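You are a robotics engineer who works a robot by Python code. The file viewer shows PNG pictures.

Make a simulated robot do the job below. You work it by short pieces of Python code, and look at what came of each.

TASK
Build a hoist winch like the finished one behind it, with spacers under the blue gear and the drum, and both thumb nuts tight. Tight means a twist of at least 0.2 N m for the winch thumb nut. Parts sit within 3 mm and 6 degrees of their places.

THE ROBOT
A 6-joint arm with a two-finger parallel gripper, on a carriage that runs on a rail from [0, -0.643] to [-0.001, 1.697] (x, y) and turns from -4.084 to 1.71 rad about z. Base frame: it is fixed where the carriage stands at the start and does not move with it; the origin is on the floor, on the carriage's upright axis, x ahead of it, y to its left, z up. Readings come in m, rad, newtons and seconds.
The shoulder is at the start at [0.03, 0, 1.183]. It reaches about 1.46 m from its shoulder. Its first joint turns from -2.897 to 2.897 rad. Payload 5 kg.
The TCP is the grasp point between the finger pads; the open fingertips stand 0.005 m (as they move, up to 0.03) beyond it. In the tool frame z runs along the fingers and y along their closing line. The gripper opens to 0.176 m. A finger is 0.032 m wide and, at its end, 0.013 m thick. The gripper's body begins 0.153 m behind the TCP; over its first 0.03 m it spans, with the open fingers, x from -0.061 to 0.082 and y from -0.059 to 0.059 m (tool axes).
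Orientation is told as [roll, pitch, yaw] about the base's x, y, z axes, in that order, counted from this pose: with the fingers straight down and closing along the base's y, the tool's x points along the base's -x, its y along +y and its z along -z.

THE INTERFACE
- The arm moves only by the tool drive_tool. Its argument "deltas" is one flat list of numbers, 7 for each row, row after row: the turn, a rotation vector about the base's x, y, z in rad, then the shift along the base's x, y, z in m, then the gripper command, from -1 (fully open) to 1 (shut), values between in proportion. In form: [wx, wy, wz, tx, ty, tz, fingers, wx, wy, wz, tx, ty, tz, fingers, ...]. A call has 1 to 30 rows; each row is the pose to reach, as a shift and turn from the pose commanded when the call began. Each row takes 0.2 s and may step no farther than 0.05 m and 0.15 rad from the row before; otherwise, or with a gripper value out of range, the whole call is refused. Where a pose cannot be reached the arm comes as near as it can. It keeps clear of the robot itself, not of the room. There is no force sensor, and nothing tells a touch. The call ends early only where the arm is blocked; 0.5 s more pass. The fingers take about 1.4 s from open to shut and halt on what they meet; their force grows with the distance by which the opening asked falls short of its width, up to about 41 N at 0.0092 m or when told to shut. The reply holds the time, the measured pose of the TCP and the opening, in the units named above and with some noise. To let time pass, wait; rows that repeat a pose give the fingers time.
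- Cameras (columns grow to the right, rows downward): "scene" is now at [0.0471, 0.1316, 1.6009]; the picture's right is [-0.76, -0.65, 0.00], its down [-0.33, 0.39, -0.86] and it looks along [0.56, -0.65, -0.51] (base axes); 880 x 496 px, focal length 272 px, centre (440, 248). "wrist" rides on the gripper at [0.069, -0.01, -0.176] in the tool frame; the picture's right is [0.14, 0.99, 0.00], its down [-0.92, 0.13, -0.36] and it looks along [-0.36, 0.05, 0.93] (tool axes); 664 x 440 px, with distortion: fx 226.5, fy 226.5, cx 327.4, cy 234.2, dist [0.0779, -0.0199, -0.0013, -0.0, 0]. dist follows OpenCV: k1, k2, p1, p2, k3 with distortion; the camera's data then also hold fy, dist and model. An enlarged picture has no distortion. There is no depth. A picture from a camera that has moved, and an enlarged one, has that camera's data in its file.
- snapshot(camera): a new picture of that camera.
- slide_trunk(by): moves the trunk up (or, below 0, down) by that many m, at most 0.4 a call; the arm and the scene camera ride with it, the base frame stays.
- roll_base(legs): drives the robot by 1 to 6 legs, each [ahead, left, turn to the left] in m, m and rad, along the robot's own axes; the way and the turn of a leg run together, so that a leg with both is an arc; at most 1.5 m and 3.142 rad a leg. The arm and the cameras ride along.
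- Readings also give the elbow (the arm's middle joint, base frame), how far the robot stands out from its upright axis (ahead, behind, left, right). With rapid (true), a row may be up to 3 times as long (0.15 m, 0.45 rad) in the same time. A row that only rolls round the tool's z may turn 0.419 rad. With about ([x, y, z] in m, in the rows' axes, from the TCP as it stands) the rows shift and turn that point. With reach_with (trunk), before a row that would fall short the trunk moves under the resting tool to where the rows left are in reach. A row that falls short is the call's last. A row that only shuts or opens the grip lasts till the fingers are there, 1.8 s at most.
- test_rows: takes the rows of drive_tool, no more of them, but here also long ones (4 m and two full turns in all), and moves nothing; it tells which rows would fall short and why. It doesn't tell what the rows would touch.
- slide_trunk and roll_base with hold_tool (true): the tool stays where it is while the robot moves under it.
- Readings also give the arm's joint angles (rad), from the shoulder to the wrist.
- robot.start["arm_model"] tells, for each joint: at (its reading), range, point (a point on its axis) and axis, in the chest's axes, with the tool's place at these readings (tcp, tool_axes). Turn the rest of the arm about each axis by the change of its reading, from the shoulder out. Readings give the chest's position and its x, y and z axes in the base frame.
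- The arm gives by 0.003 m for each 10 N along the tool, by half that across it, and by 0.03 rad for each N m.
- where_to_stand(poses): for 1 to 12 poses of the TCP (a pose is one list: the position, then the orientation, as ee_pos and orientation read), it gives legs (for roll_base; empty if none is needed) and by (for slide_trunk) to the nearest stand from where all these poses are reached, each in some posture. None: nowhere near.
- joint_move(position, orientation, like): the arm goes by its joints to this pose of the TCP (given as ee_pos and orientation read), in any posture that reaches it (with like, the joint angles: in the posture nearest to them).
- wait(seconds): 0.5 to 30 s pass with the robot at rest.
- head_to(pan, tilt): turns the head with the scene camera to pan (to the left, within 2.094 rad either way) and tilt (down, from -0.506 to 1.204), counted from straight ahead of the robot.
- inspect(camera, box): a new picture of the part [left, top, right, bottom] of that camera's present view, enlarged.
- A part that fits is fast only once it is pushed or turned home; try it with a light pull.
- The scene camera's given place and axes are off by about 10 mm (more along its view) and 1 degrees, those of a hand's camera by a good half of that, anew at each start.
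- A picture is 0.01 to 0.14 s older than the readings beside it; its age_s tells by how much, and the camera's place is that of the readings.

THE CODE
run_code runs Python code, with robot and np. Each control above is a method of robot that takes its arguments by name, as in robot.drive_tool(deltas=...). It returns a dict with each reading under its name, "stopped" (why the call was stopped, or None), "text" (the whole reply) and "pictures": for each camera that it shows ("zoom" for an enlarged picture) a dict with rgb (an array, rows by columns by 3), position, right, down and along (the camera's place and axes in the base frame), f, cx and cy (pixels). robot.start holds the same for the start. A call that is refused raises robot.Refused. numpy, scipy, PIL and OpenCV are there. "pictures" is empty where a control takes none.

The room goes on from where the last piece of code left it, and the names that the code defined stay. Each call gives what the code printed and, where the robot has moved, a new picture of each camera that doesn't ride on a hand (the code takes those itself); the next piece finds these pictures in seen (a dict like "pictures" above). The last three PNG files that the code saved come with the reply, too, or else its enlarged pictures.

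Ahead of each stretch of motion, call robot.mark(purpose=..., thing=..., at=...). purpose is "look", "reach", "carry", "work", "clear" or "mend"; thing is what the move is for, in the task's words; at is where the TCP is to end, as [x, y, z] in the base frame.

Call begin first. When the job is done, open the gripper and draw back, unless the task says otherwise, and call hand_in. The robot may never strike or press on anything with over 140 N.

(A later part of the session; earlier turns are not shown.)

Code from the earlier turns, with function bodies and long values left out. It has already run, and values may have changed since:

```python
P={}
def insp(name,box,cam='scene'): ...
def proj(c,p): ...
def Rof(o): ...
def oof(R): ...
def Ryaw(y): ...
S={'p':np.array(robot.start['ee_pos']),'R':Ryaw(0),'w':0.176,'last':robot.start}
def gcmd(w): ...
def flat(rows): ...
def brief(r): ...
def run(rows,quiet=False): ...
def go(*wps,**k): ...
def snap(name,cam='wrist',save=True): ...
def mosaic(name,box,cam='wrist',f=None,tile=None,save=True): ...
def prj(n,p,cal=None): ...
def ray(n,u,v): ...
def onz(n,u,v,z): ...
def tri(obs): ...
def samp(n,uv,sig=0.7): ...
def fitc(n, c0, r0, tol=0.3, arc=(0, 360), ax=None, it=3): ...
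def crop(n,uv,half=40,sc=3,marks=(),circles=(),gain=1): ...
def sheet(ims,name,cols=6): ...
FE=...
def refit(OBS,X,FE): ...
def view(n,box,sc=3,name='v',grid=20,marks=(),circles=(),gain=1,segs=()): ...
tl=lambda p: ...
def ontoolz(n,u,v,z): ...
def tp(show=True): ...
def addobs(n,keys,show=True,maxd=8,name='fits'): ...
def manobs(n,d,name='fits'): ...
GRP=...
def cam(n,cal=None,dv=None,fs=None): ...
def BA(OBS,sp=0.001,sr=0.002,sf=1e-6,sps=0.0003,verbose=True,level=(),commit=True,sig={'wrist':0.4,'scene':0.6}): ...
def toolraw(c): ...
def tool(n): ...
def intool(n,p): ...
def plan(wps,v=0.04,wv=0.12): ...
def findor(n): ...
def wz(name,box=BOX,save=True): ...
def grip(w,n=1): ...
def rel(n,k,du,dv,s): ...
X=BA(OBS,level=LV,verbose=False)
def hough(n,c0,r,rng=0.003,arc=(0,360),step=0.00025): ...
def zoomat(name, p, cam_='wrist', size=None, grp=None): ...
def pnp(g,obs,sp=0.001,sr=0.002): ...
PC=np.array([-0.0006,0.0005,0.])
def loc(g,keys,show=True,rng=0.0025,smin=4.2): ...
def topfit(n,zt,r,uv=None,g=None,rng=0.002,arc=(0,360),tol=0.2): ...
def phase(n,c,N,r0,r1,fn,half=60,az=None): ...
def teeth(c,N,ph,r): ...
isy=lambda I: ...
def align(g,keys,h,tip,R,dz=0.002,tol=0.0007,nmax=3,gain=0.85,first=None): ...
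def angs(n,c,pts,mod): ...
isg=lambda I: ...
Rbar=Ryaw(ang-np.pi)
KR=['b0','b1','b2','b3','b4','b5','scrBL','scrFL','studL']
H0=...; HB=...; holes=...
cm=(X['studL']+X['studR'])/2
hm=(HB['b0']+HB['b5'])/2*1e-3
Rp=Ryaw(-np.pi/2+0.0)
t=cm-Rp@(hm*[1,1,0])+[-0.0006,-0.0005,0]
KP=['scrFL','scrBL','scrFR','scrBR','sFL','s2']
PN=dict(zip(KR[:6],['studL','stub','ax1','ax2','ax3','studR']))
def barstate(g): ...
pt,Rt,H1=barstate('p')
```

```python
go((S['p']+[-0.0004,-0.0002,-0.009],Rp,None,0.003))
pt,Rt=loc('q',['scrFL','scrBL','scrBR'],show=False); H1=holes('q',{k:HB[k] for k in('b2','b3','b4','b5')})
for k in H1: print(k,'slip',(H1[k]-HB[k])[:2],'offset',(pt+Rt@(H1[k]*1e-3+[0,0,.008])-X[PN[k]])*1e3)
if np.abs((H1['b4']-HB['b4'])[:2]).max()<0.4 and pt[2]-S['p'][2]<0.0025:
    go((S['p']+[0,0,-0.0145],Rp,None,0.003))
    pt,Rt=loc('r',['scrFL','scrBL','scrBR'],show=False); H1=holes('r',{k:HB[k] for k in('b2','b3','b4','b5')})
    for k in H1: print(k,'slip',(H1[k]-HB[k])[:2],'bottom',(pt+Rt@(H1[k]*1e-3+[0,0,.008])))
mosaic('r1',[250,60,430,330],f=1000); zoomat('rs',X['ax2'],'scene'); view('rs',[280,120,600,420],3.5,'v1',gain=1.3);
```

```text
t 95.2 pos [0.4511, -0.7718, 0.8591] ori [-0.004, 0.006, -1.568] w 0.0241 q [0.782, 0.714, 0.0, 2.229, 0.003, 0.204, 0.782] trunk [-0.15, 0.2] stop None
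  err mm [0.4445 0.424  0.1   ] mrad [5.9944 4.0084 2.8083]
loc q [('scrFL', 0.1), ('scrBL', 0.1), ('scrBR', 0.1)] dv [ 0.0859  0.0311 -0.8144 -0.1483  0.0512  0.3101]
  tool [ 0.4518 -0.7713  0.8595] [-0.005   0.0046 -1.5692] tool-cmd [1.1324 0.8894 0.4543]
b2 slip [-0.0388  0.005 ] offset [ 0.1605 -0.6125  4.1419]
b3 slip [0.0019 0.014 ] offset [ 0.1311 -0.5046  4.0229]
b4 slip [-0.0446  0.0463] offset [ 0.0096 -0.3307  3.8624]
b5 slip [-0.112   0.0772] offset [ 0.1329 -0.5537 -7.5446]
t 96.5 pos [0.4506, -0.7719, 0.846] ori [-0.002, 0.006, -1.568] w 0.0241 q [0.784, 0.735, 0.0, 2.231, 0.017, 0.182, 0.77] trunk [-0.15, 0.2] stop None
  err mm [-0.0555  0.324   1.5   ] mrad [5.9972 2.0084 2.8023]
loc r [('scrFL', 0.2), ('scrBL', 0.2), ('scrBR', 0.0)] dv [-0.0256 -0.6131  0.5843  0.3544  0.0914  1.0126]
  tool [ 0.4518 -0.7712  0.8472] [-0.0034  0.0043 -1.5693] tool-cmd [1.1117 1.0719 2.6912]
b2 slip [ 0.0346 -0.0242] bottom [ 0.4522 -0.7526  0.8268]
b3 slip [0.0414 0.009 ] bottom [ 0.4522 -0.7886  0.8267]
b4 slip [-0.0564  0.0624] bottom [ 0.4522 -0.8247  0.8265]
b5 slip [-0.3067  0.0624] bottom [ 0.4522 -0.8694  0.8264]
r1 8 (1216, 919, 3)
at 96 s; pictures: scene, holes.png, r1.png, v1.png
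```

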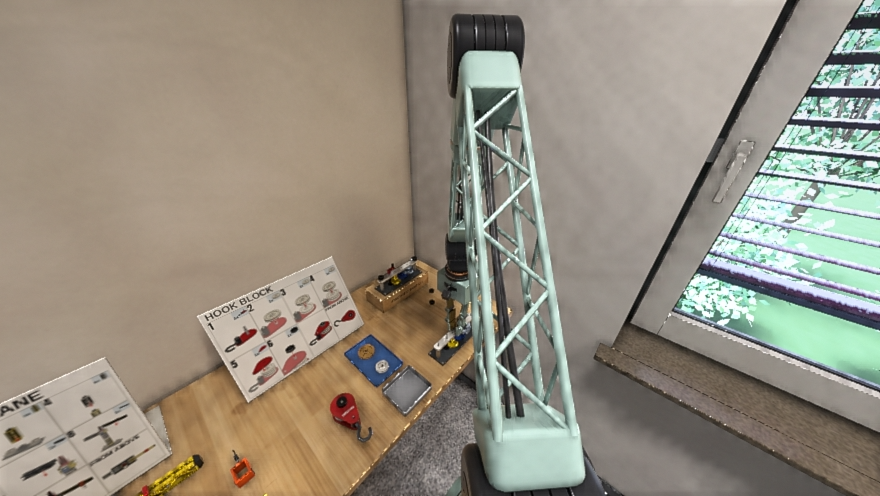

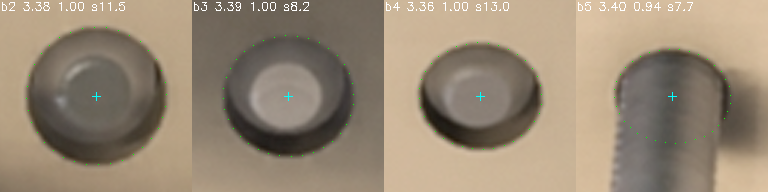

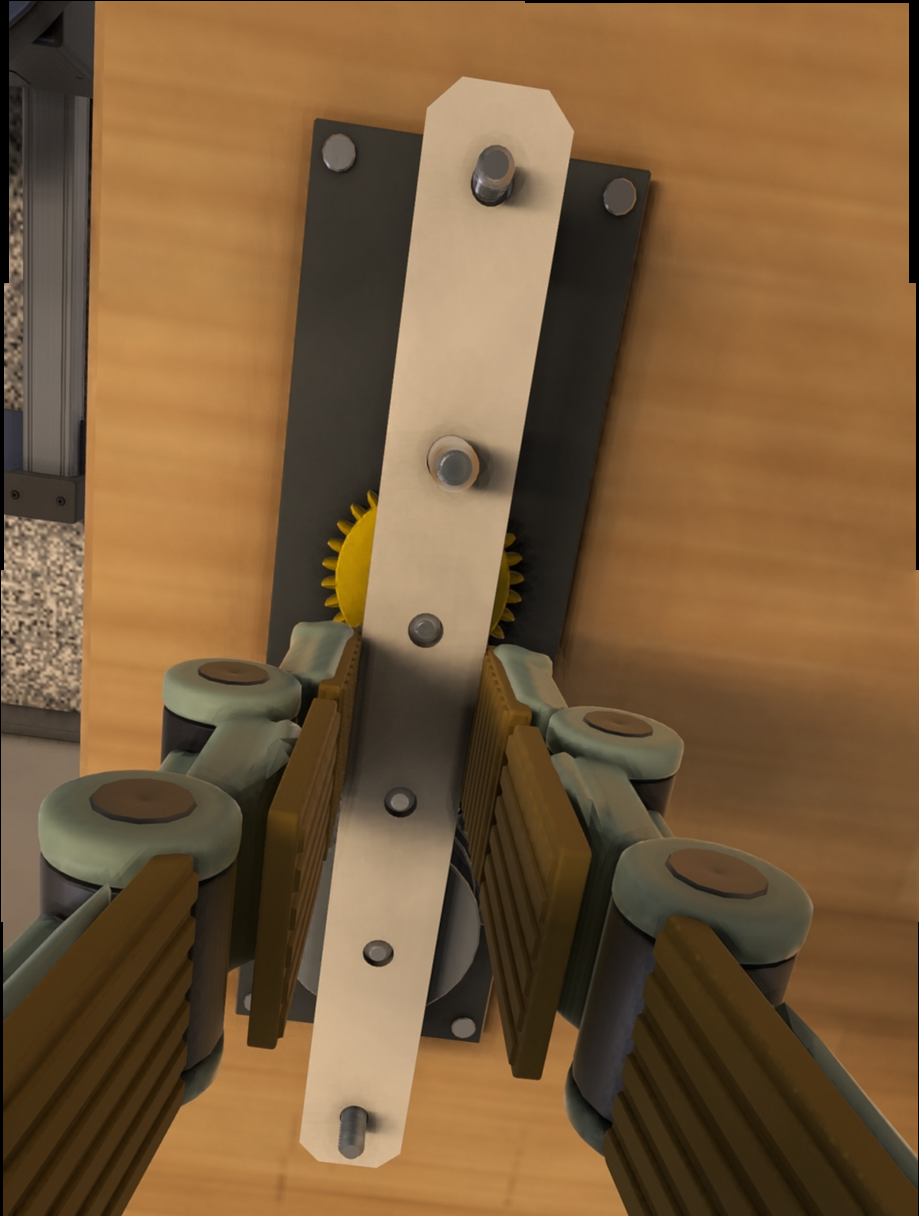

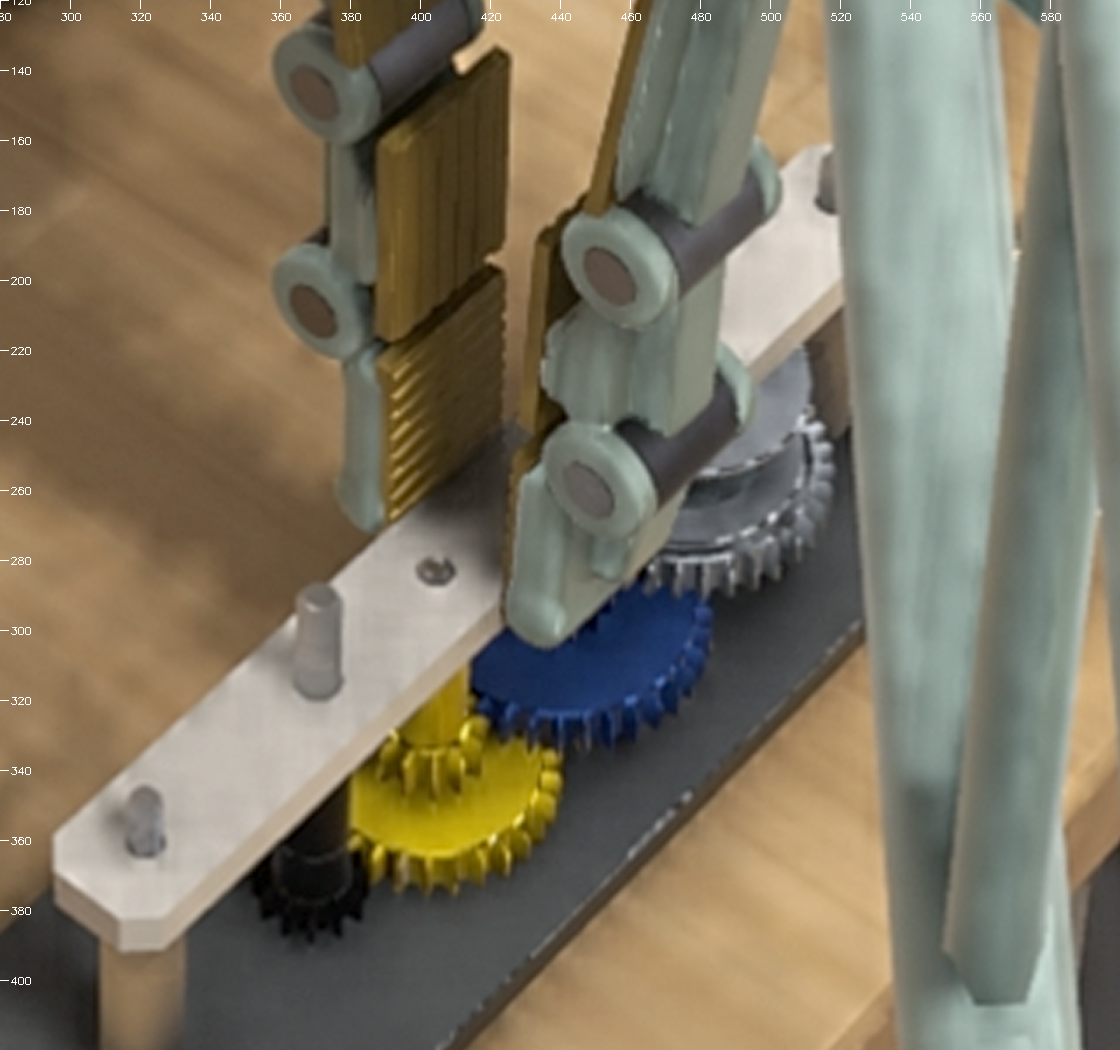

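```python
robot.mark(purpose='clear',thing='top bar',at=[float(S['p'][0]),float(S['p'][1]),0.88])
grip(0.042); pt,Rt=loc('s',['scrFL','scrBL','scrBR'],show=False)
for k,p in (('b2','ax1'),('b3','ax2'),('b4','ax3')):
    n='s_h'+k; c0=np.r_[X[p][:2],0.8345]; zoomat(n,c0,grp='s'); c,sc=hough(n,c0,0.00335,0.002); print(k,fitc(n,c,0.00335,tol=.2))
n2,e=tri([('sb',229,62),('w1',220,386),('Eall',851,874),('Os',99.5,127)]); print('nut2',n2,e,'nut1',X['nut1'])
Rn=Ryaw(-0.45); y=X['nut1']-Rn@PC
robot.mark(purpose='reach',thing='thumb nut 1',at=[float(y[0]),float(y[1]),0.793])
p0=S['p'].copy()
go(([p0[0],p0[1],0.872],Rp,None,0.014),([0.475,-0.782,0.892],Ryaw(-1.43),None,0.04),([y[0]-0.001,y[1],0.905],Rn,None,0.04),wv=0.145)
r=robot.slide_trunk(by=-0.08); brief(r); print(r['text'])
S['p']=S['p']+[0,0,-0.08]; tp()
mosaic('t1',[200,100,480,330],f=900)
```

```text
t 97.2 pos [0.4517, -0.7731, 0.8447] ori [0.003, 0.002, -1.571] w 0.0415 q [0.784, 0.737, 0.0, 2.236, 0.016, 0.166, 0.77] trunk [-0.15, 0.2] stop None
  err mm [ 1.0445 -0.876   0.2   ] mrad [ 1.9997 -3.0002 -0.2067]
loc s [('scrFL', 0.2), ('scrBL', 0.3), ('scrBR', 0.1)] dv [ 0.8732  0.0338 -0.7908 -0.1334  0.0683  0.2266]
  tool [ 0.4521 -0.7722  0.8449] [ 0.002  -0.0002 -1.5706] tool-cmd [1.3975 0.0401 0.3742]
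b2 (array([ 0.4522, -0.7526,  0.8345]), np.float64(0.003376650116278), 1.0)
b3 (array([ 0.4522, -0.7886,  0.8345]), np.float64(0.003378872108420772), 1.0)
b4 (array([ 0.4522, -0.8246,  0.8345]), np.float64(0.0033556272874795986), 1.0)
nut2 [ 0.7097 -0.9202  0.7851] [0.36, 1.08, 0.23, 0.5] nut1 [ 0.6561 -0.8651  0.7861]
t 99.8 pos [0.6526, -0.8659, 0.9036] ori [0.004, 0.002, -0.445] w 0.0415 q [0.691, 0.81, 0.0, 1.721, 0.005, 0.613, -0.25] trunk [-0.15, 0.2] stop None
  err mm [-1.7025 -0.5799 -1.4   ] mrad [4.4716 0.0722 4.996 ]
t 101.3 pos [0.6526, -0.8668, 0.8254] ori [0.0, 0.0, -0.449] w 0.0415 q [0.691, 0.808, 0.0, 1.723, 0.005, 0.609, -0.248] trunk [-0.07, 0.28] stop None
time: 101.3
ee_pos: [0.6526, -0.8668, 0.8254]
orientation: [0.0, 0.0, -0.449]
grip_width: 0.0415
joint angles: [0.691, 0.808, 0.0, 1.723, 0.005, 0.609, -0.248]
elbow: [0.4148, -0.6697, 1.5194]
trunk travel left (down, up): [-0.07, 0.28]
robot x, y, heading: [0.0006, -0.3542, 0.001]
stands out: [0.724, 0.247, 2.28, 0.586]
chest position: [0.0008, -0.3531, 1.1022]
chest axes: [[1.0, 0.0001, 0.0], [-0.0001, 1.0, 0.0], [0.0, 0.0, 1.0]]
head pan, tilt: [-0.862, 0.536]
tool [ 0.6534 -0.8666  0.8267] [ 0.0004 -0.002  -0.4482] vs cmd mm [-0.8981 -1.2339  1.6537] mrad [-0.5637 -2.0031  1.841 ]
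t1 12 (986, 1200, 3)
at 101 s; pictures: scene, t1.png
```

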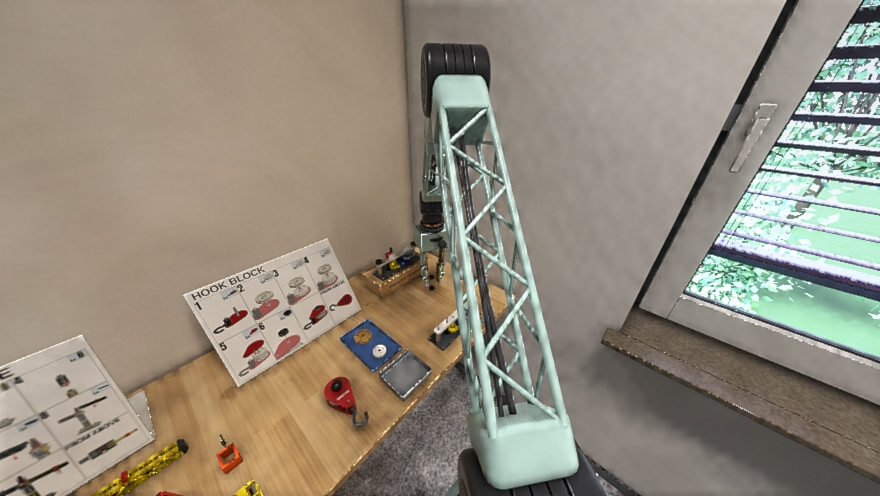

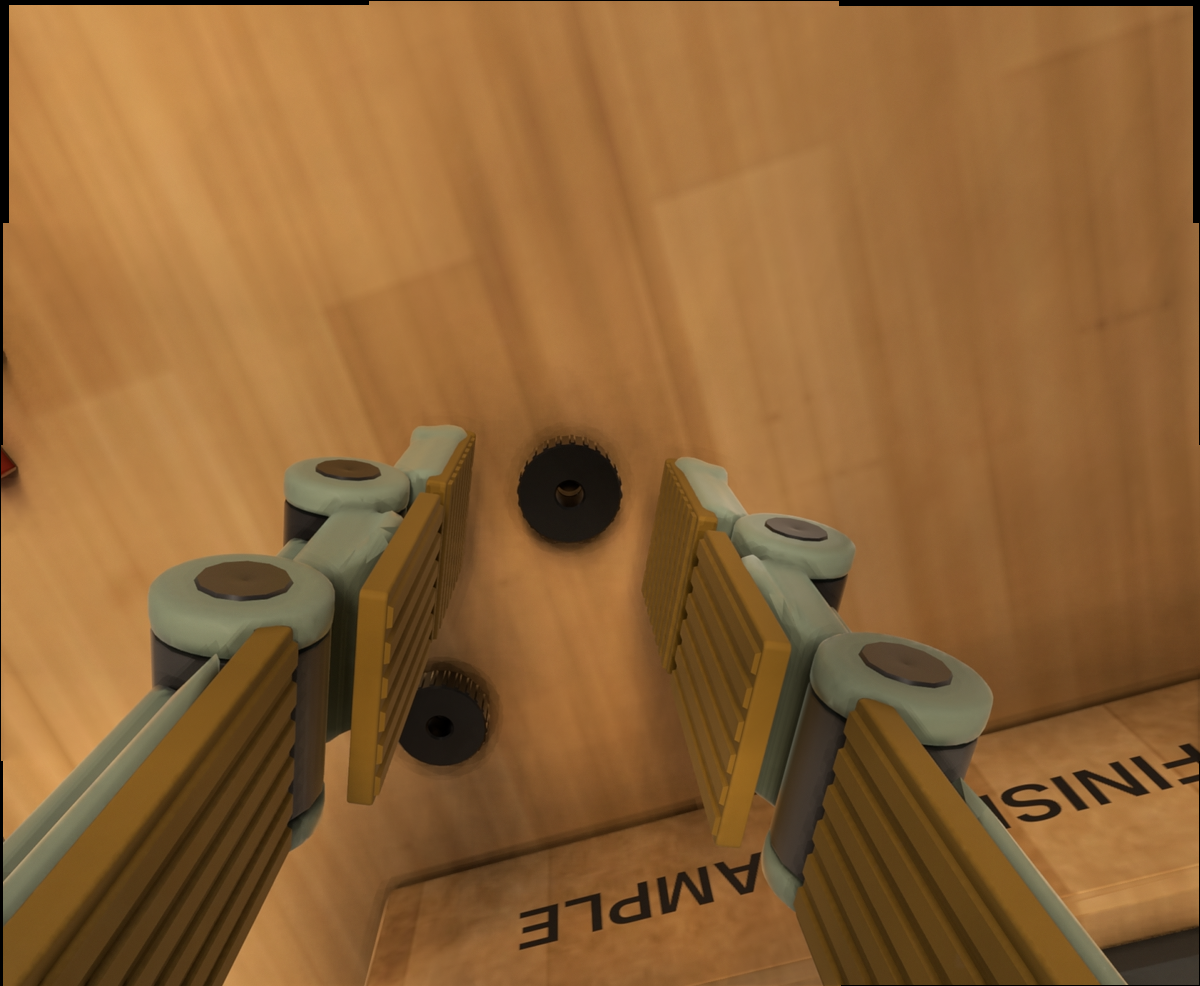

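```python
wz('t2',save=False)
for n,c0 in (('t2',X['nut1']),('F1',X['nut1'])):
    c,sc=hough(n,np.r_[c0[:2],0.7858],0.0125,0.003,arc=(-110,110) if n=='t2' else (160,380)); print(n,fitc(n,c,0.0125,tol=.1,arc=(-110,110) if n=='t2' else (160,380)),intool(n,c)); c,rr,q=fitc(n,c,0.0033,tol=.25); print('  hole',c,rr,q,intool(n,c))
a=view('t2',[170,120,370,320],3,None,gain=2.2); zoomat('ts',X['nut1'],'scene'); b=view('ts',[380,190,500,310],5,None,gain=2)
sheet([a,b],'v1')
zoomat('ts2',[0.816,-0.76,0.91],'scene'); a=view('ts2',[330,160,530,330],4,None,gain=1.3); b=view('B2',[520,350,760,770],2,None,gain=1.5); sheet([a,b],'v2')
```

```text
t2 (array([ 0.6565, -0.8648,  0.7858]), np.float64(0.013008677170684315), 1.0) [-2.4862  3.0773 40.86  ]
  hole [ 0.6564 -0.8647  0.7858] 0.003530824352218271 0.825 [-1.8064  2.9245 40.8586]
F1 (array([ 0.6562, -0.8652,  0.7858]), np.float64(0.013188783796691646), 1.0) [ -52.6658 -114.3389   60.4072]
  hole [ 0.6563 -0.8653  0.7858] 0.0034932050206763193 0.775 [ -52.311  -113.8238   60.4086]
at 101 s; pictures: v1.png, v2.png
```

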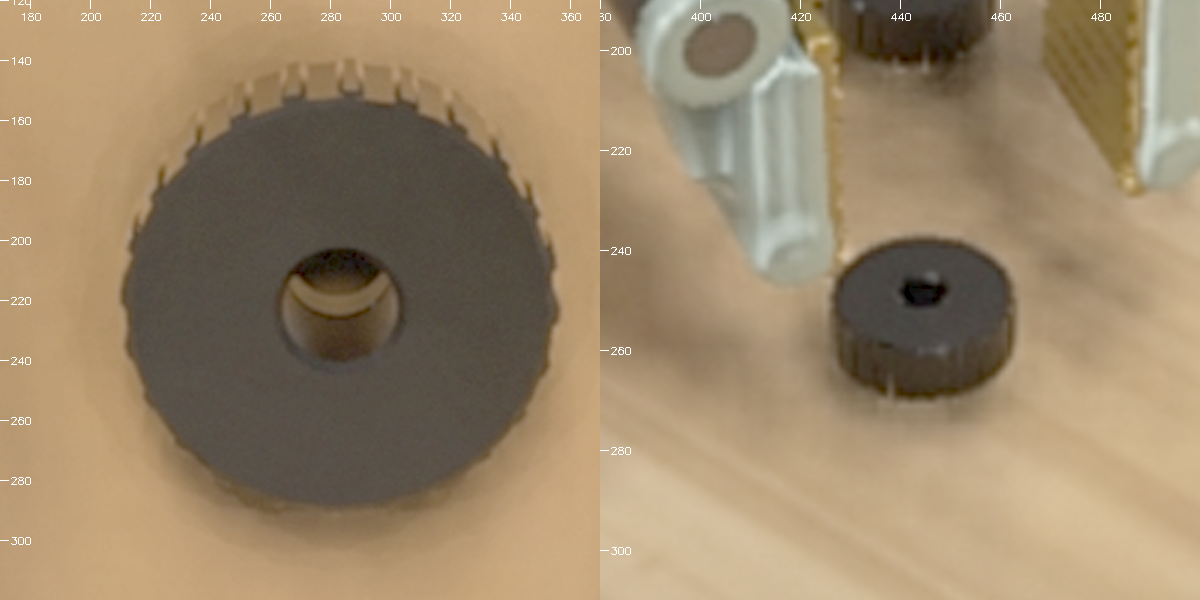

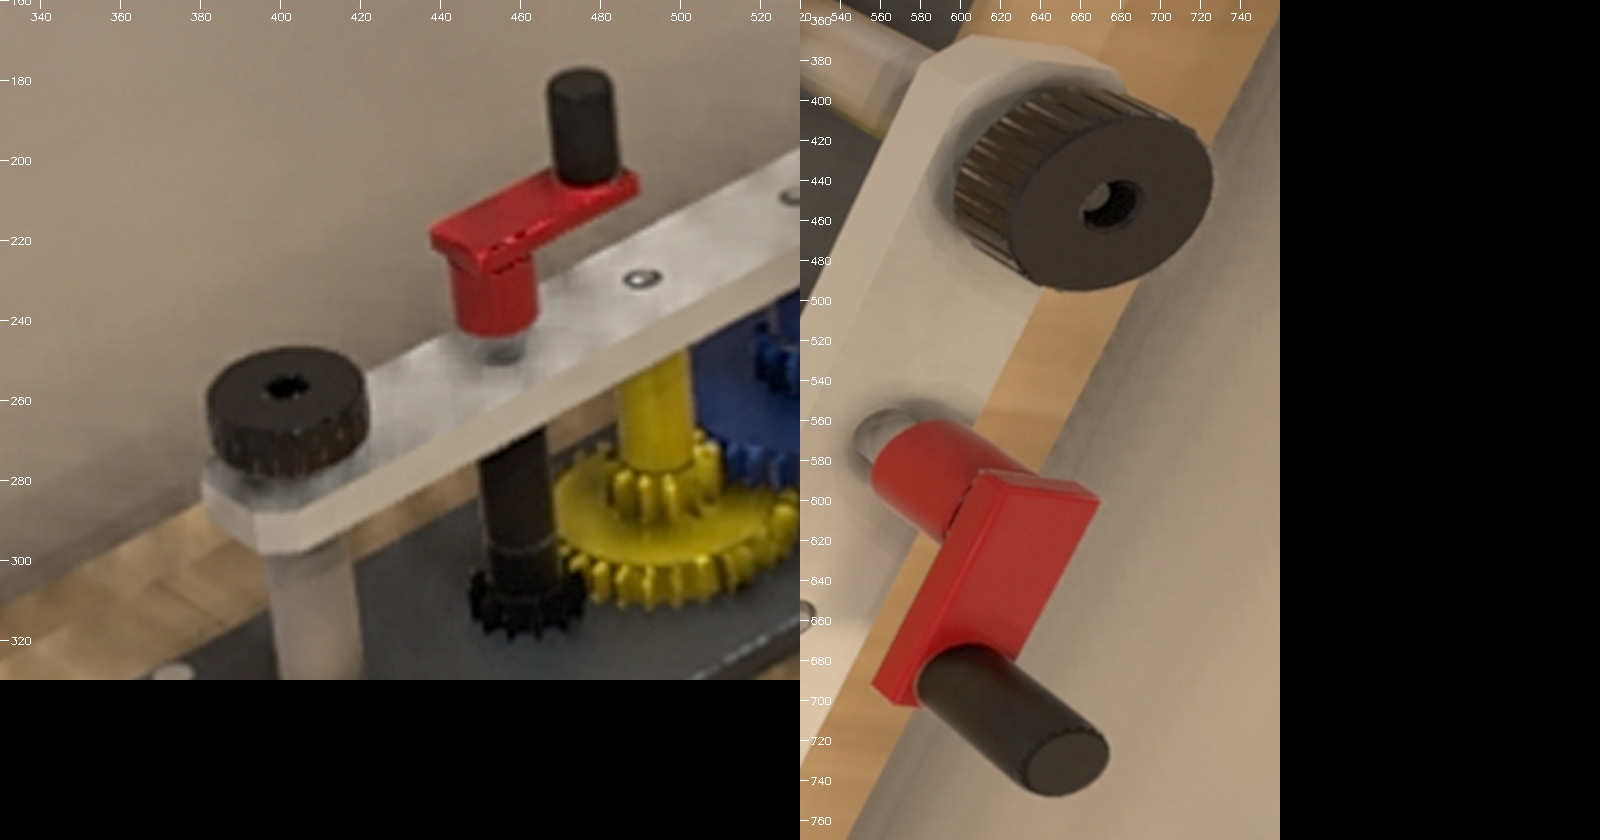

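```python
pt,Rt=tool('t2'); p0=S['p']+Rt@np.array([-1.3,2.3,0])*1e-3
go((p0+[0,0,-0.02],Rn,None,0.012),(p0+[0,0,-0.0335],Rn,None,0.007))
def nutfit(n,zt=None,g=(-0.6,0.5)):
    pt,Rt=tool(n); zt=intool(n,[pt[0],pt[1],0.7858])[2] if zt is None else zt
    yaw=np.degrees(np.arctan2(-Rt[1,0],-Rt[0,0]))
    a=topfit(n,zt,0.013,g=g,rng=0.004,arc=(yaw-100,yaw+100),tol=0.08); b=topfit(n,zt,0.0035,g=a[0][:2],rng=0.001,tol=0.2)
    print('nut',a[0],round(a[1]*1e3,2),round(a[2],2),'hole',b[0],round(b[1]*1e3,2),round(b[2],2)); return a[0],b[0]
wz('u0',save=False); a,b=nutfit('u0'); print(tool('u0')[0]-S['p'])
ims=[P['u0']['rgb']]
if abs(a[0]+0.6)<1.3 and abs(a[1]-0.5)<2.5:
    grip(0.020); wz('u1',save=False); a,b=nutfit('u1',a[2]); ims.append(P['u1']['rgb'])
sheet([(255*(i/255.)**0.6).astype(np.uint8) for i in ims],'v1')
```

```text
t 102.6 pos [0.6556, -0.8656, 0.7915] ori [0.002, 0.0, -0.449] w 0.0415 q [0.688, 0.85, 0.0, 1.726, 0.005, 0.565, -0.244] trunk [-0.07, 0.28] stop None
  err mm [-0.8707 -1.7895 -0.0035] mrad [ 1.8013 -0.869   1.    ]
nut [-0.7279  0.0869  5.0362] 13.1 1.0 hole [-0.8734  0.0747  5.0366] 3.52 0.85
[-0.0007 -0.0015 -0.0007]
t 103.3 pos [0.6557, -0.8654, 0.7911] ori [0.002, 0.0, -0.449] w 0.0261 q [0.688, 0.85, 0.0, 1.728, 0.005, 0.564, -0.244] trunk [-0.07, 0.28] stop None
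  err mm [-0.7707 -1.5895 -0.4035] mrad [ 1.8013 -0.869   1.    ]
nut [-1.0176  0.536   5.0365] 12.96 1.0 hole [-1.0565  0.5265  5.0362] 3.51 0.84
at 103 s; pictures: scene, v1.png
```

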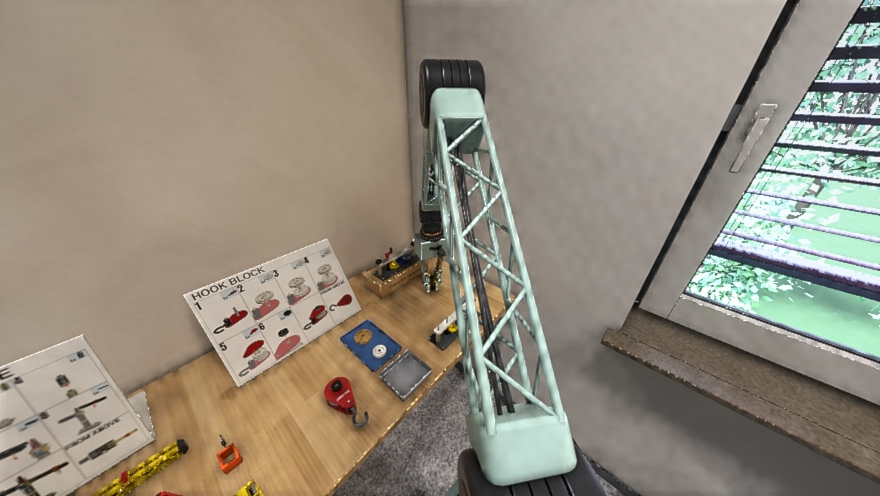

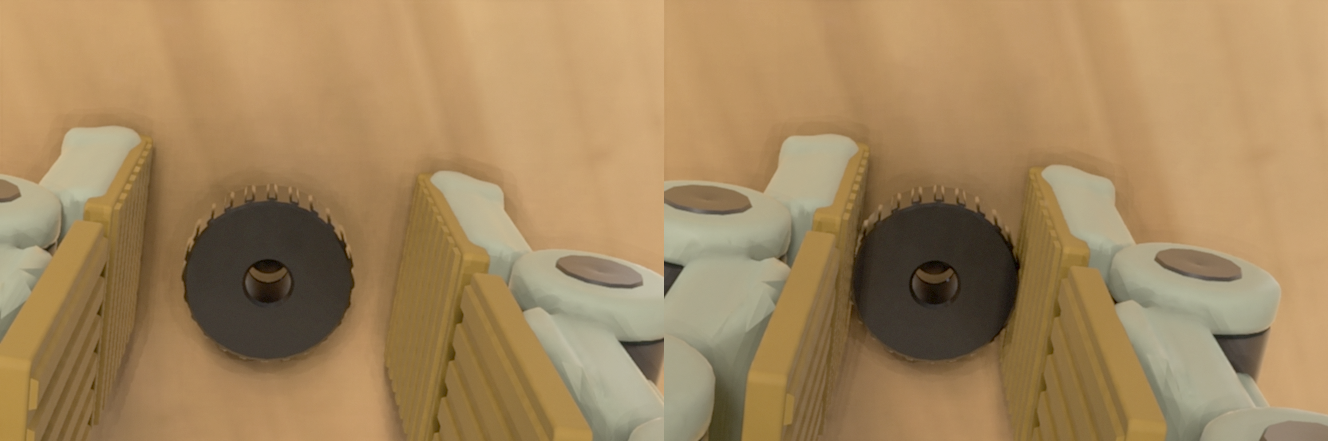

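```python
for k,yy in (('k2',-0.7526),('k3',-0.7886),('k4',-0.8246)): X[k]=np.array([0.4522,yy,0.8345]); FE[k]=(0,.00336,[])
hn=np.array([-1.03,0.53,20.0])*1e-3
yw=1.5; Rn=Ryaw(yw); t=X['studL']-Rn@(hn*[1,1,0])
robot.mark(purpose='carry',thing='thumb nut 1',at=[float(t[0]),float(t[1]),0.866])
go((S['p']+[0,0,0.022],Ryaw(-0.42),None,0.011),([0.635,-0.84,0.86],Ryaw(0.0),None,0.03),([0.56,-0.76,0.892],Ryaw(0.58),None,0.035),([0.475,-0.69,0.893],Ryaw(1.16),None,0.03),([t[0],t[1],0.885],Rn,None,0.015),([t[0],t[1],0.8705],Rn,None,0.007),wv=0.146)
KN=['k2','k3','k4','scrFL','scrBL','scrFR','scrBR']
pt,Rt=loc('v',KN); a,b=nutfit('v',5.0); print('bottom-tip',(pt+Rt@hn-X['studL'])*1e3)
mosaic('v1',[230,60,450,300],f=900); zoomat('vs',X['studL'],'scene'); view('vs',[360,160,520,320],5,'v2',gain=1.5);
```

```text
t 107.6 pos [0.4501, -0.6785, 0.8701] ori [0.001, 0.001, 1.504] w 0.0261 q [0.66, 0.52, 0.0, 2.347, -0.003, 0.276, -2.161] trunk [-0.07, 0.28] stop None
  err mm [-2.1822 -0.7516 -0.4   ] mrad [-0.9289  1.0664  3.9995]
loc v [('k2', 0.0), ('k3', 0.2), ('k4', 0.1)] dv [-0.5     0.0367 -0.3447 -0.0531 -1.2575 -0.6445]
  tool [ 0.4518 -0.6786  0.8711] [-0.0006 -0.0009  1.5036] tool-cmd [-0.4596 -0.8578  0.6262]
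nut [-1.3204  0.5171  5.0007] 12.87 1.0 hole [-1.2438  0.5495  4.9999] 3.44 1.0
bottom-tip [-0.4509 -0.8416  4.9764]
v1 12 (1006, 1047, 3)
at 108 s; pictures: scene, fits.png, v1.png, v2.png
```

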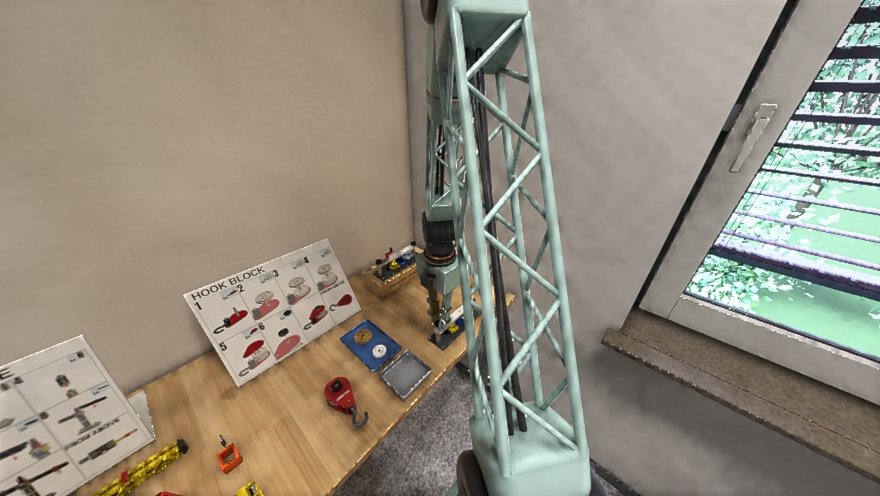

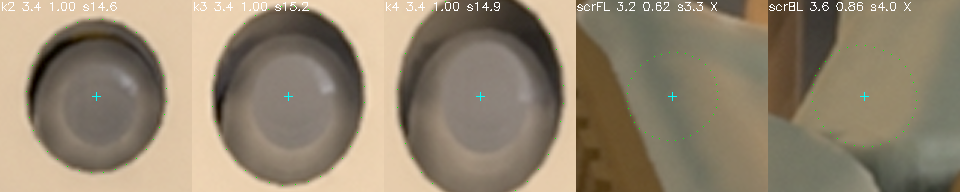

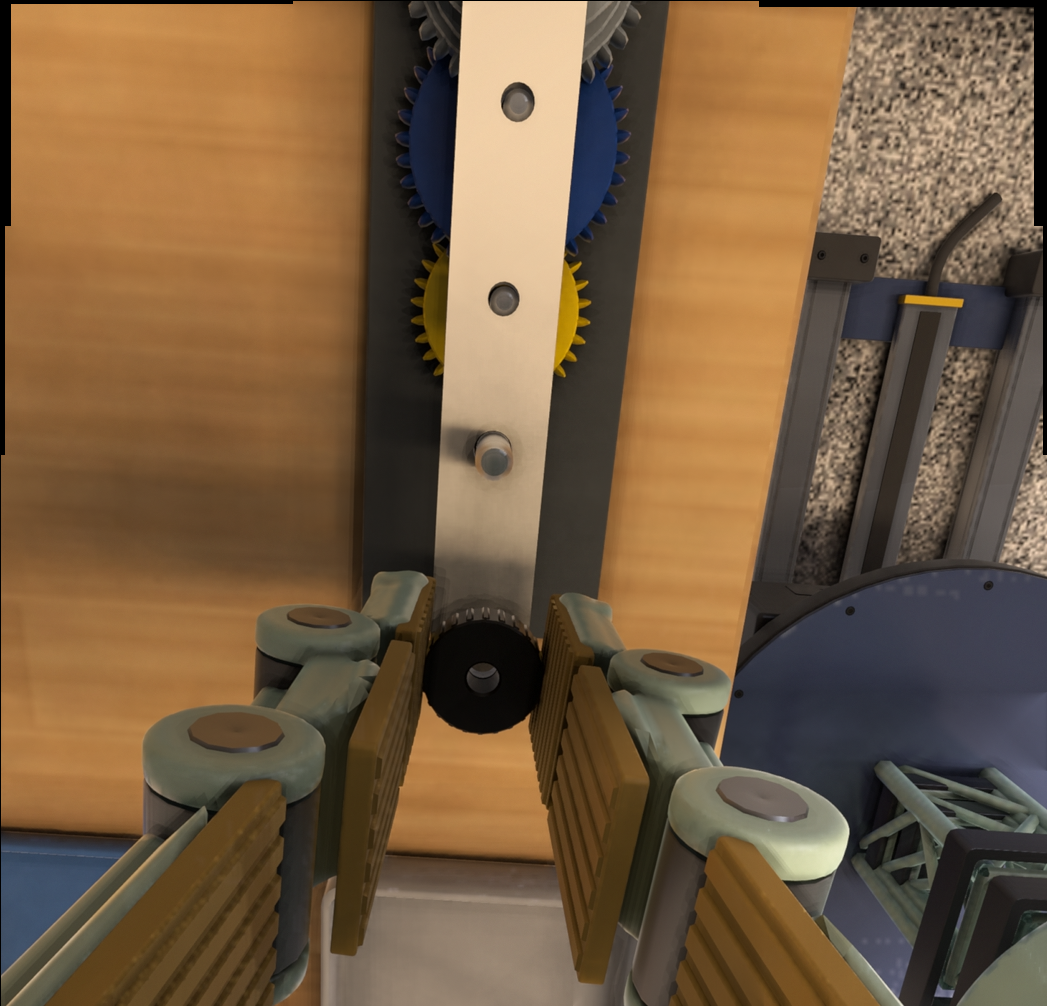

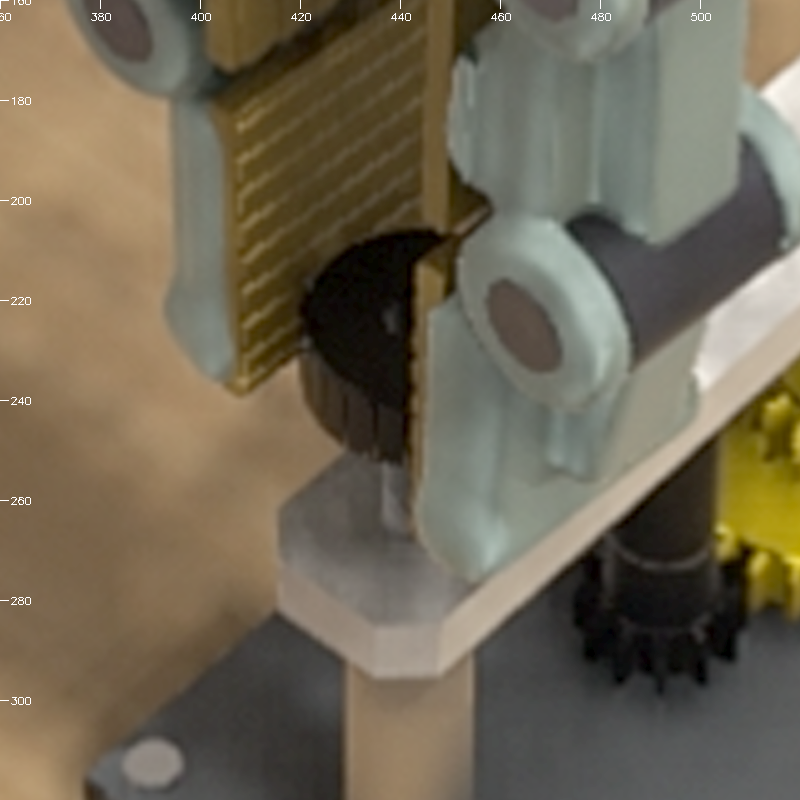

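```python
hn=np.array([-1.2,0.54,20.0])*1e-3
p0=S['p']+[0.0004,0.0006,0]
go((p0+[0,0,-0.003],Rn,None,0.003),(p0+[0,0,-0.009],Rn,None,0.002))
pt,Rt=loc('w',KN[:3],show=False); a,b=nutfit('w',5.0); print('bottom-tip',(pt+Rt@hn-X['studL'])*1e3)
a=view('w',[160,160,380,380],3,None,gain=2.2); zoomat('ws',X['studL'],'scene'); b=view('ws',[380,180,500,312],5,None,gain=1.8); sheet([a,b],'v1')
```

```text
t 108.8 pos [0.453, -0.6781, 0.8634] ori [0.003, 0.003, 1.504] w 0.0261 q [0.654, 0.534, 0.0, 2.349, -0.014, 0.258, -2.145] trunk [-0.07, 0.28] stop None
  err mm [ 0.3178 -0.9516  1.9   ] mrad [-2.7867  3.1991  3.9955]
loc w [('k2', 0.2), ('k3', 0.2)] dv [-0.2692 -0.6536  0.3237  0.9129 -0.0855  0.9262]
  tool [ 0.4528 -0.6774  0.8629] [-0.0002  0.0023  1.5034] tool-cmd [ 0.1182 -0.2429  1.3782]
nut [-1.3079  0.5217  4.9984] 12.87 1.0 hole [-1.2332  0.5481  5.0002] 3.44 0.98
bottom-tip [ 0.517   0.4804 -3.275 ]
at 109 s; pictures: scene, v1.png
```

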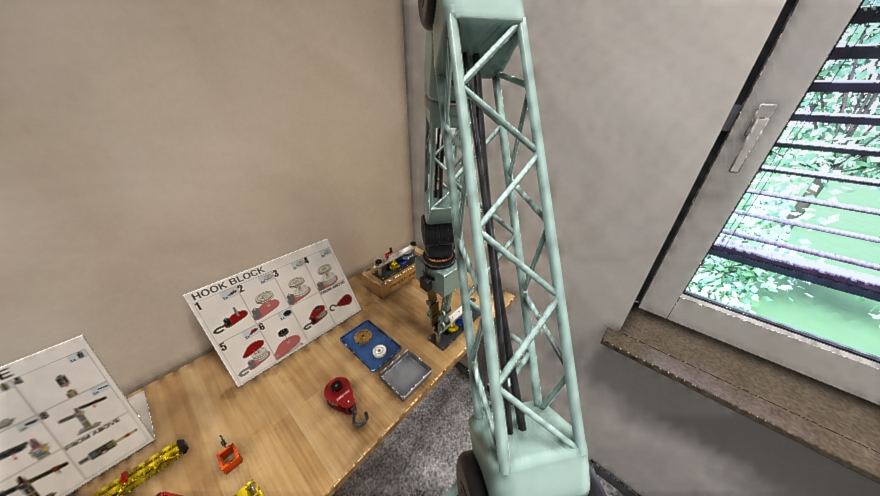

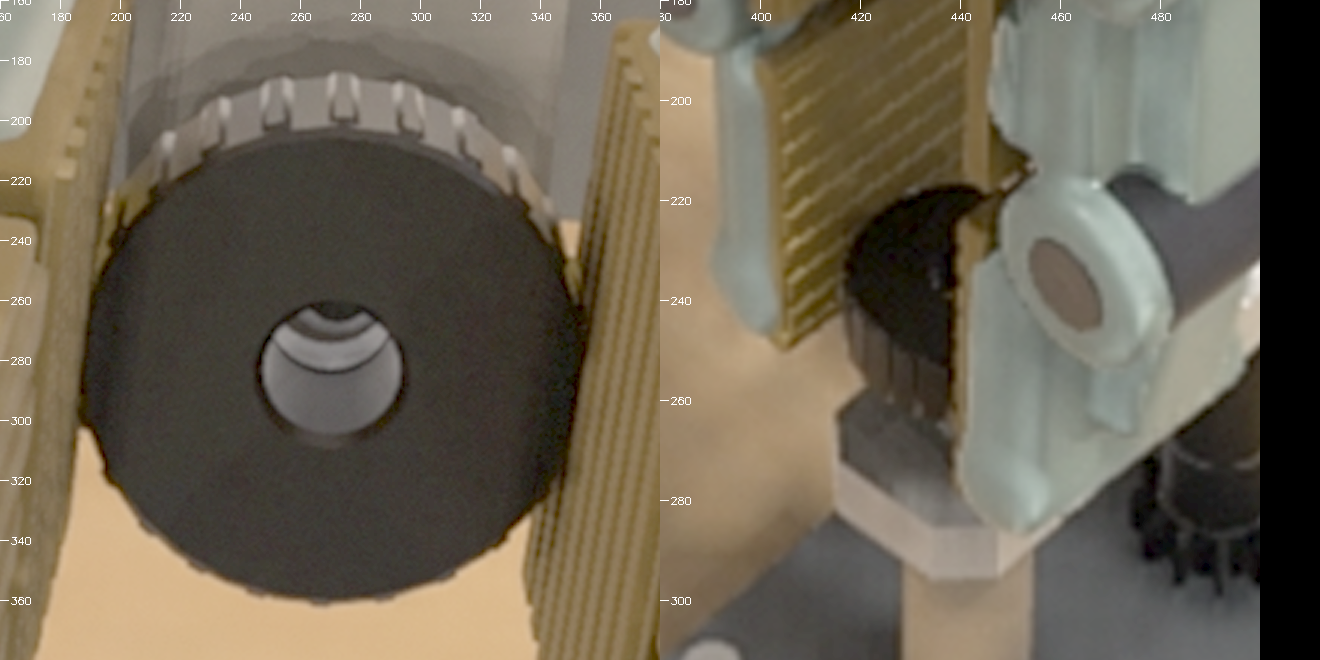

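```python
go((S['p']+[-0.0002,-0.0002,-0.004],Rn,None,0.002))
pt,Rt=loc('x',KN[:3],show=False); a,b=nutfit('x',5.0); print('bottom-tip',(pt+Rt@hn-X['studL'])*1e3)
a=view('x',[160,160,380,380],3,None,gain=2.2); zoomat('ws',X['studL'],'scene'); b=view('ws',[380,180,500,312],5,None,gain=1.8); sheet([a,b],'v1')
```

```text
t 109.7 pos [0.4524, -0.6782, 0.8577] ori [0.001, 0.001, 1.504] w 0.0261 q [0.658, 0.545, 0.0, 2.353, -0.003, 0.246, -2.159] trunk [-0.07, 0.28] stop None
  err mm [-0.0822 -0.8516  0.2   ] mrad [-0.9289  1.0664  3.9995]
loc x [('k2', 0.1), ('k3', 0.1)] dv [ 0.6533 -0.7797 -0.2341  1.1789  1.118   0.3321]
  tool [ 0.4524 -0.6779  0.8577] [-0.0009 -0.0012  1.5044] tool-cmd [-0.13   -0.5347  0.2144]
nut [-1.1863  0.4999  5.0007] 12.89 1.0 hole [-1.1395  0.4993  4.9999] 3.43 0.97
bottom-tip [ 0.0854  0.0573 -8.435 ]
at 110 s; pictures: scene, v1.png
```

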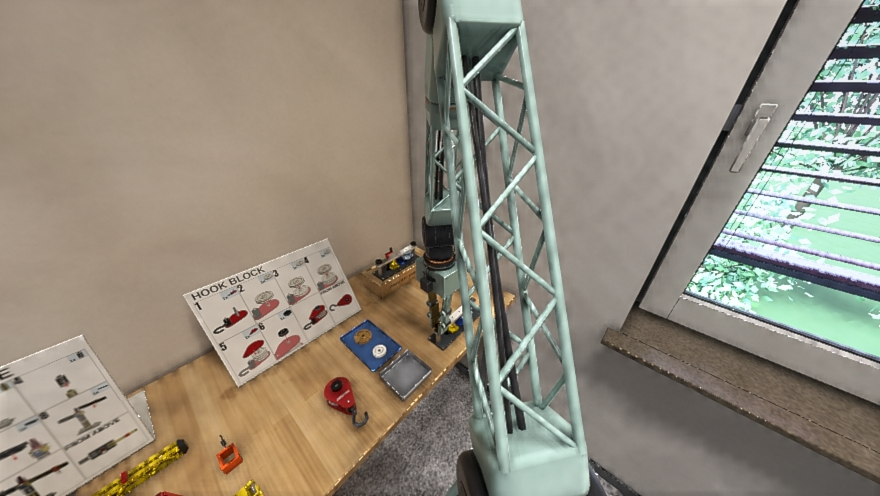

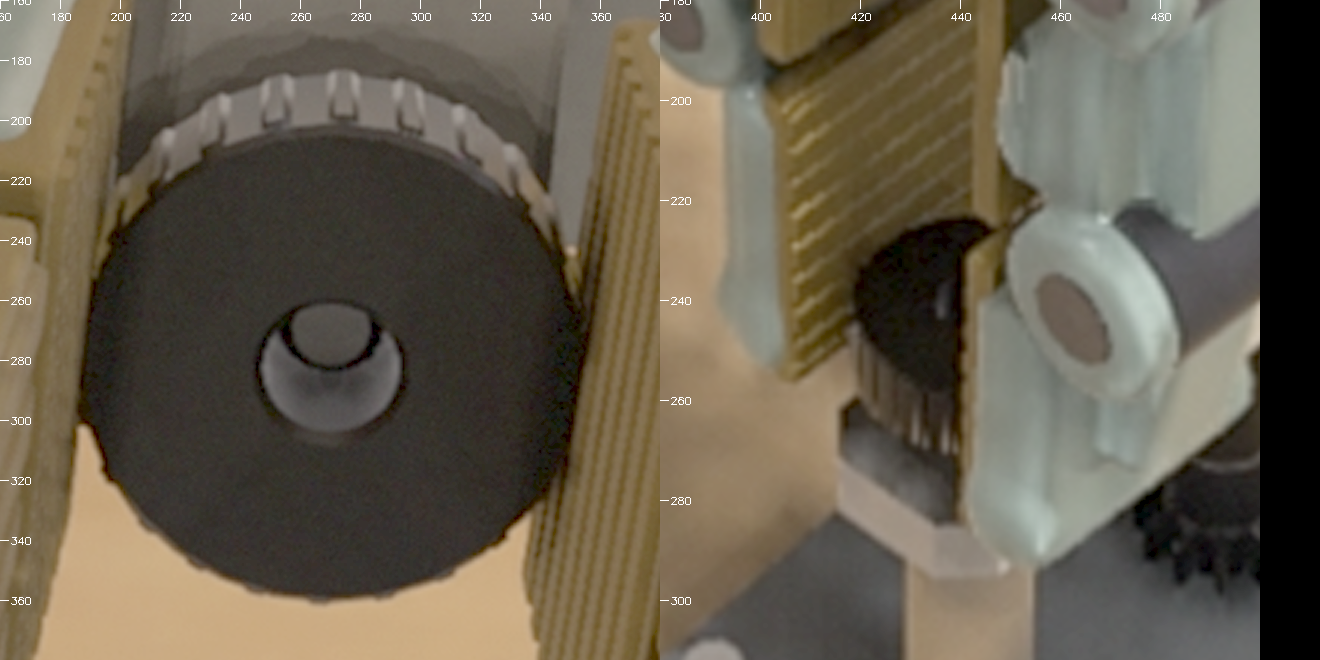

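```python
go((S['p']+[0,0,-0.0035],Rn,None,0.002))
pt,Rt=loc('y',KN[:3],show=False); a,b=nutfit('y',5.0); print('bottom-tip',(pt+Rt@hn-X['studL'])*1e3)
a=view('y',[160,160,380,380],3,None,gain=2.2); zoomat('ws',X['studL'],'scene'); b=view('ws',[380,180,500,312],5,None,gain=1.8); sheet([a,b],'v1')
```

```text
t 110.3 pos [0.4524, -0.6782, 0.8576] ori [0.001, 0.001, 1.504] w 0.0261 q [0.658, 0.545, 0.0, 2.351, -0.002, 0.246, -2.161] trunk [-0.07, 0.28] stop None
  err mm [-0.0822 -0.8516  3.6   ] mrad [-0.9289  1.0664  3.9995]
loc y [('k2', 0.2), ('k3', 0.1)] dv [ 0.622  -0.78   -0.2053  1.1859  1.1325  0.4995]
  tool [ 0.4524 -0.6779  0.8577] [-0.0009 -0.0016  1.5043] tool-cmd [-0.1058 -0.5576  3.7064]
nut [-1.2382  0.4988  5.001 ] 12.87 1.0 hole [-1.1635  0.4817  4.9999] 3.43 0.95
bottom-tip [ 0.111   0.0415 -8.4426]
at 110 s; pictures: scene, v1.png
```

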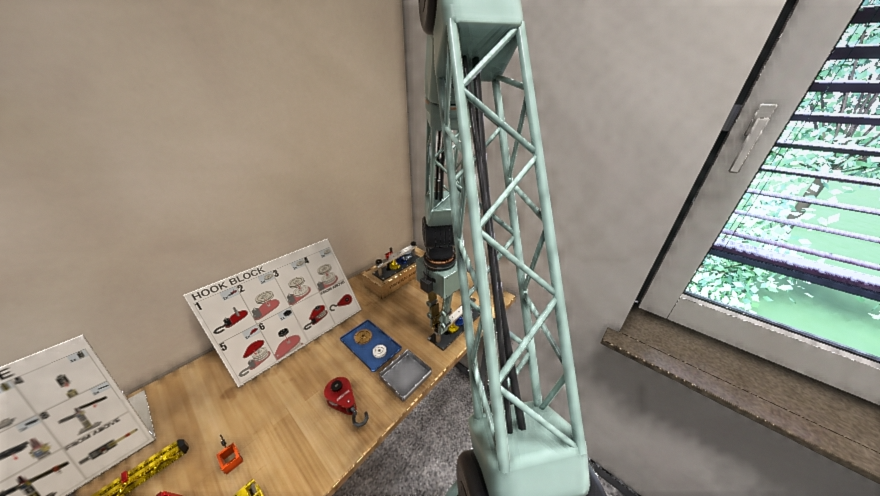

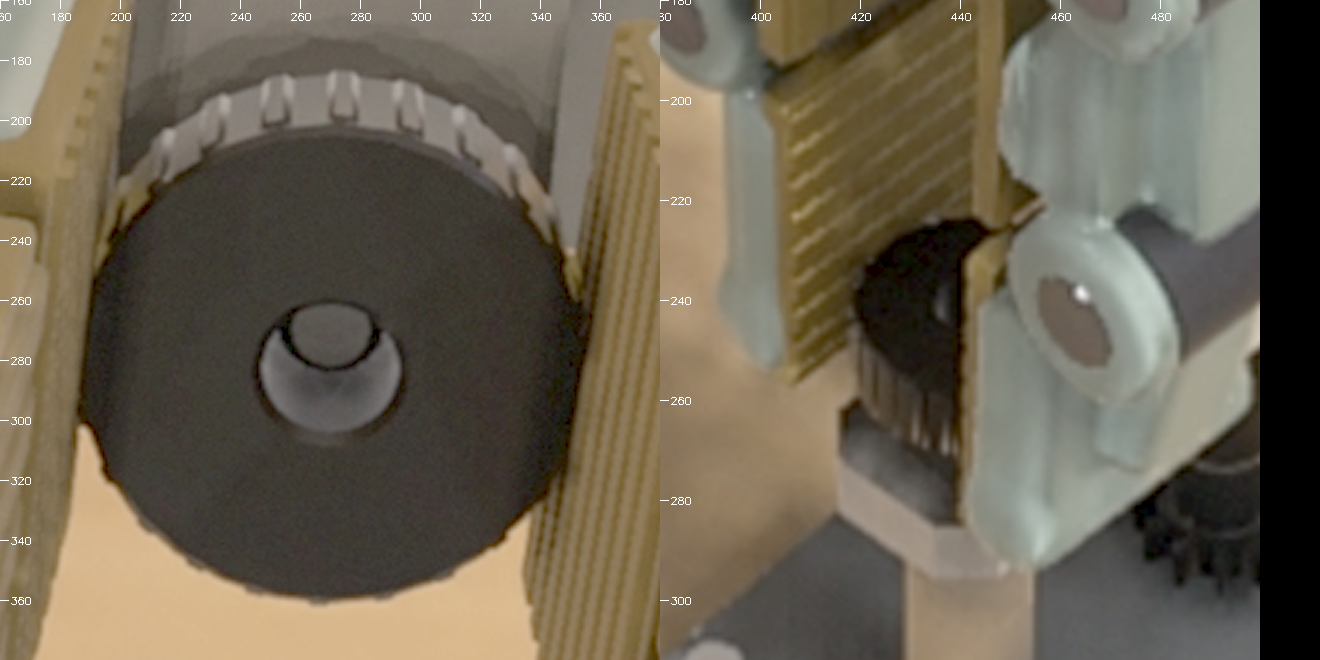

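```python
def roll(dy,step=0.4,w=None,tail=()):
    global yw
    n=int(np.ceil(abs(dy)/step)); a=np.linspace(0,dy,n+1)[1:]; w=S['w'] if w is None else w
    r=robot.drive_tool(deltas=[float(x) for t in a for x in (0,0,t,0,0,0,gcmd(w))]); S['last']=r; S['w']=w
    yw+=dy; S['R']=Ryaw(yw); brief(r)
    if r['stopped']: print(r['text'])
    return r
def ribs(n,zt,c):
    # phase of the 24 ribs in the tool frame, in degrees
    pt,Rt=tool(n); th=np.radians(np.linspace(-40,40,321)); out=0
    Q=np.array([c[0],c[1],0])*1e-3+np.stack([0.0131*np.cos(th),0.0131*np.sin(th),0*th],1)[:,None]+np.linspace(zt+2.5,zt+8,6)[None,:,None]*np.array([0,0,1e-3])
    s=samp(n,prj(n,pt+Q@Rt.T)).sum(-1).mean(1); return th,s
robot.mark(purpose='work',thing='thumb nut 1',at=[float(S['p'][0]),float(S['p'][1]),0.855])
r=roll(-5.0)
pt,Rt=loc('z',['scrFL','scrBL','scrFR','scrBR','k2','k3','k4']); a,b=nutfit('z',5.0); print('bottom-tip',(pt+Rt@hn-X['studL'])*1e3)
sheet([view(n,[160,160,380,380],3,None,gain=2.2) for n in('y','z')],'v1')
```

```text
t 114.0 pos [0.4516, -0.6772, 0.8562] ori [-0.004, 0.007, 2.786] w 0.0261 q [0.661, 0.546, 0.0, 2.358, 0.031, 0.23, 2.806] trunk [-0.07, 0.28] stop None
loc z [('scrBL', 0.2), ('scrBR', 0.2), ('k2', 0.2), ('k3', 0.1), ('k4', 0.4)] dv [ 0.3728  1.8072  6.0025  0.8249 -0.9048  0.5407]
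  tool [ 0.4526 -0.6766  0.8559] [-0.0061  0.0055  2.7908] tool-cmd [0.1046 0.748  1.9024]
nut [-1.087   0.4816  4.9974] 12.87 1.0 hole [-0.9302  0.4715  5.0009] 3.45 0.97
bottom-tip [ -0.4067   0.0655 -10.2573]
at 114 s; pictures: scene, fits.png, v1.png
```

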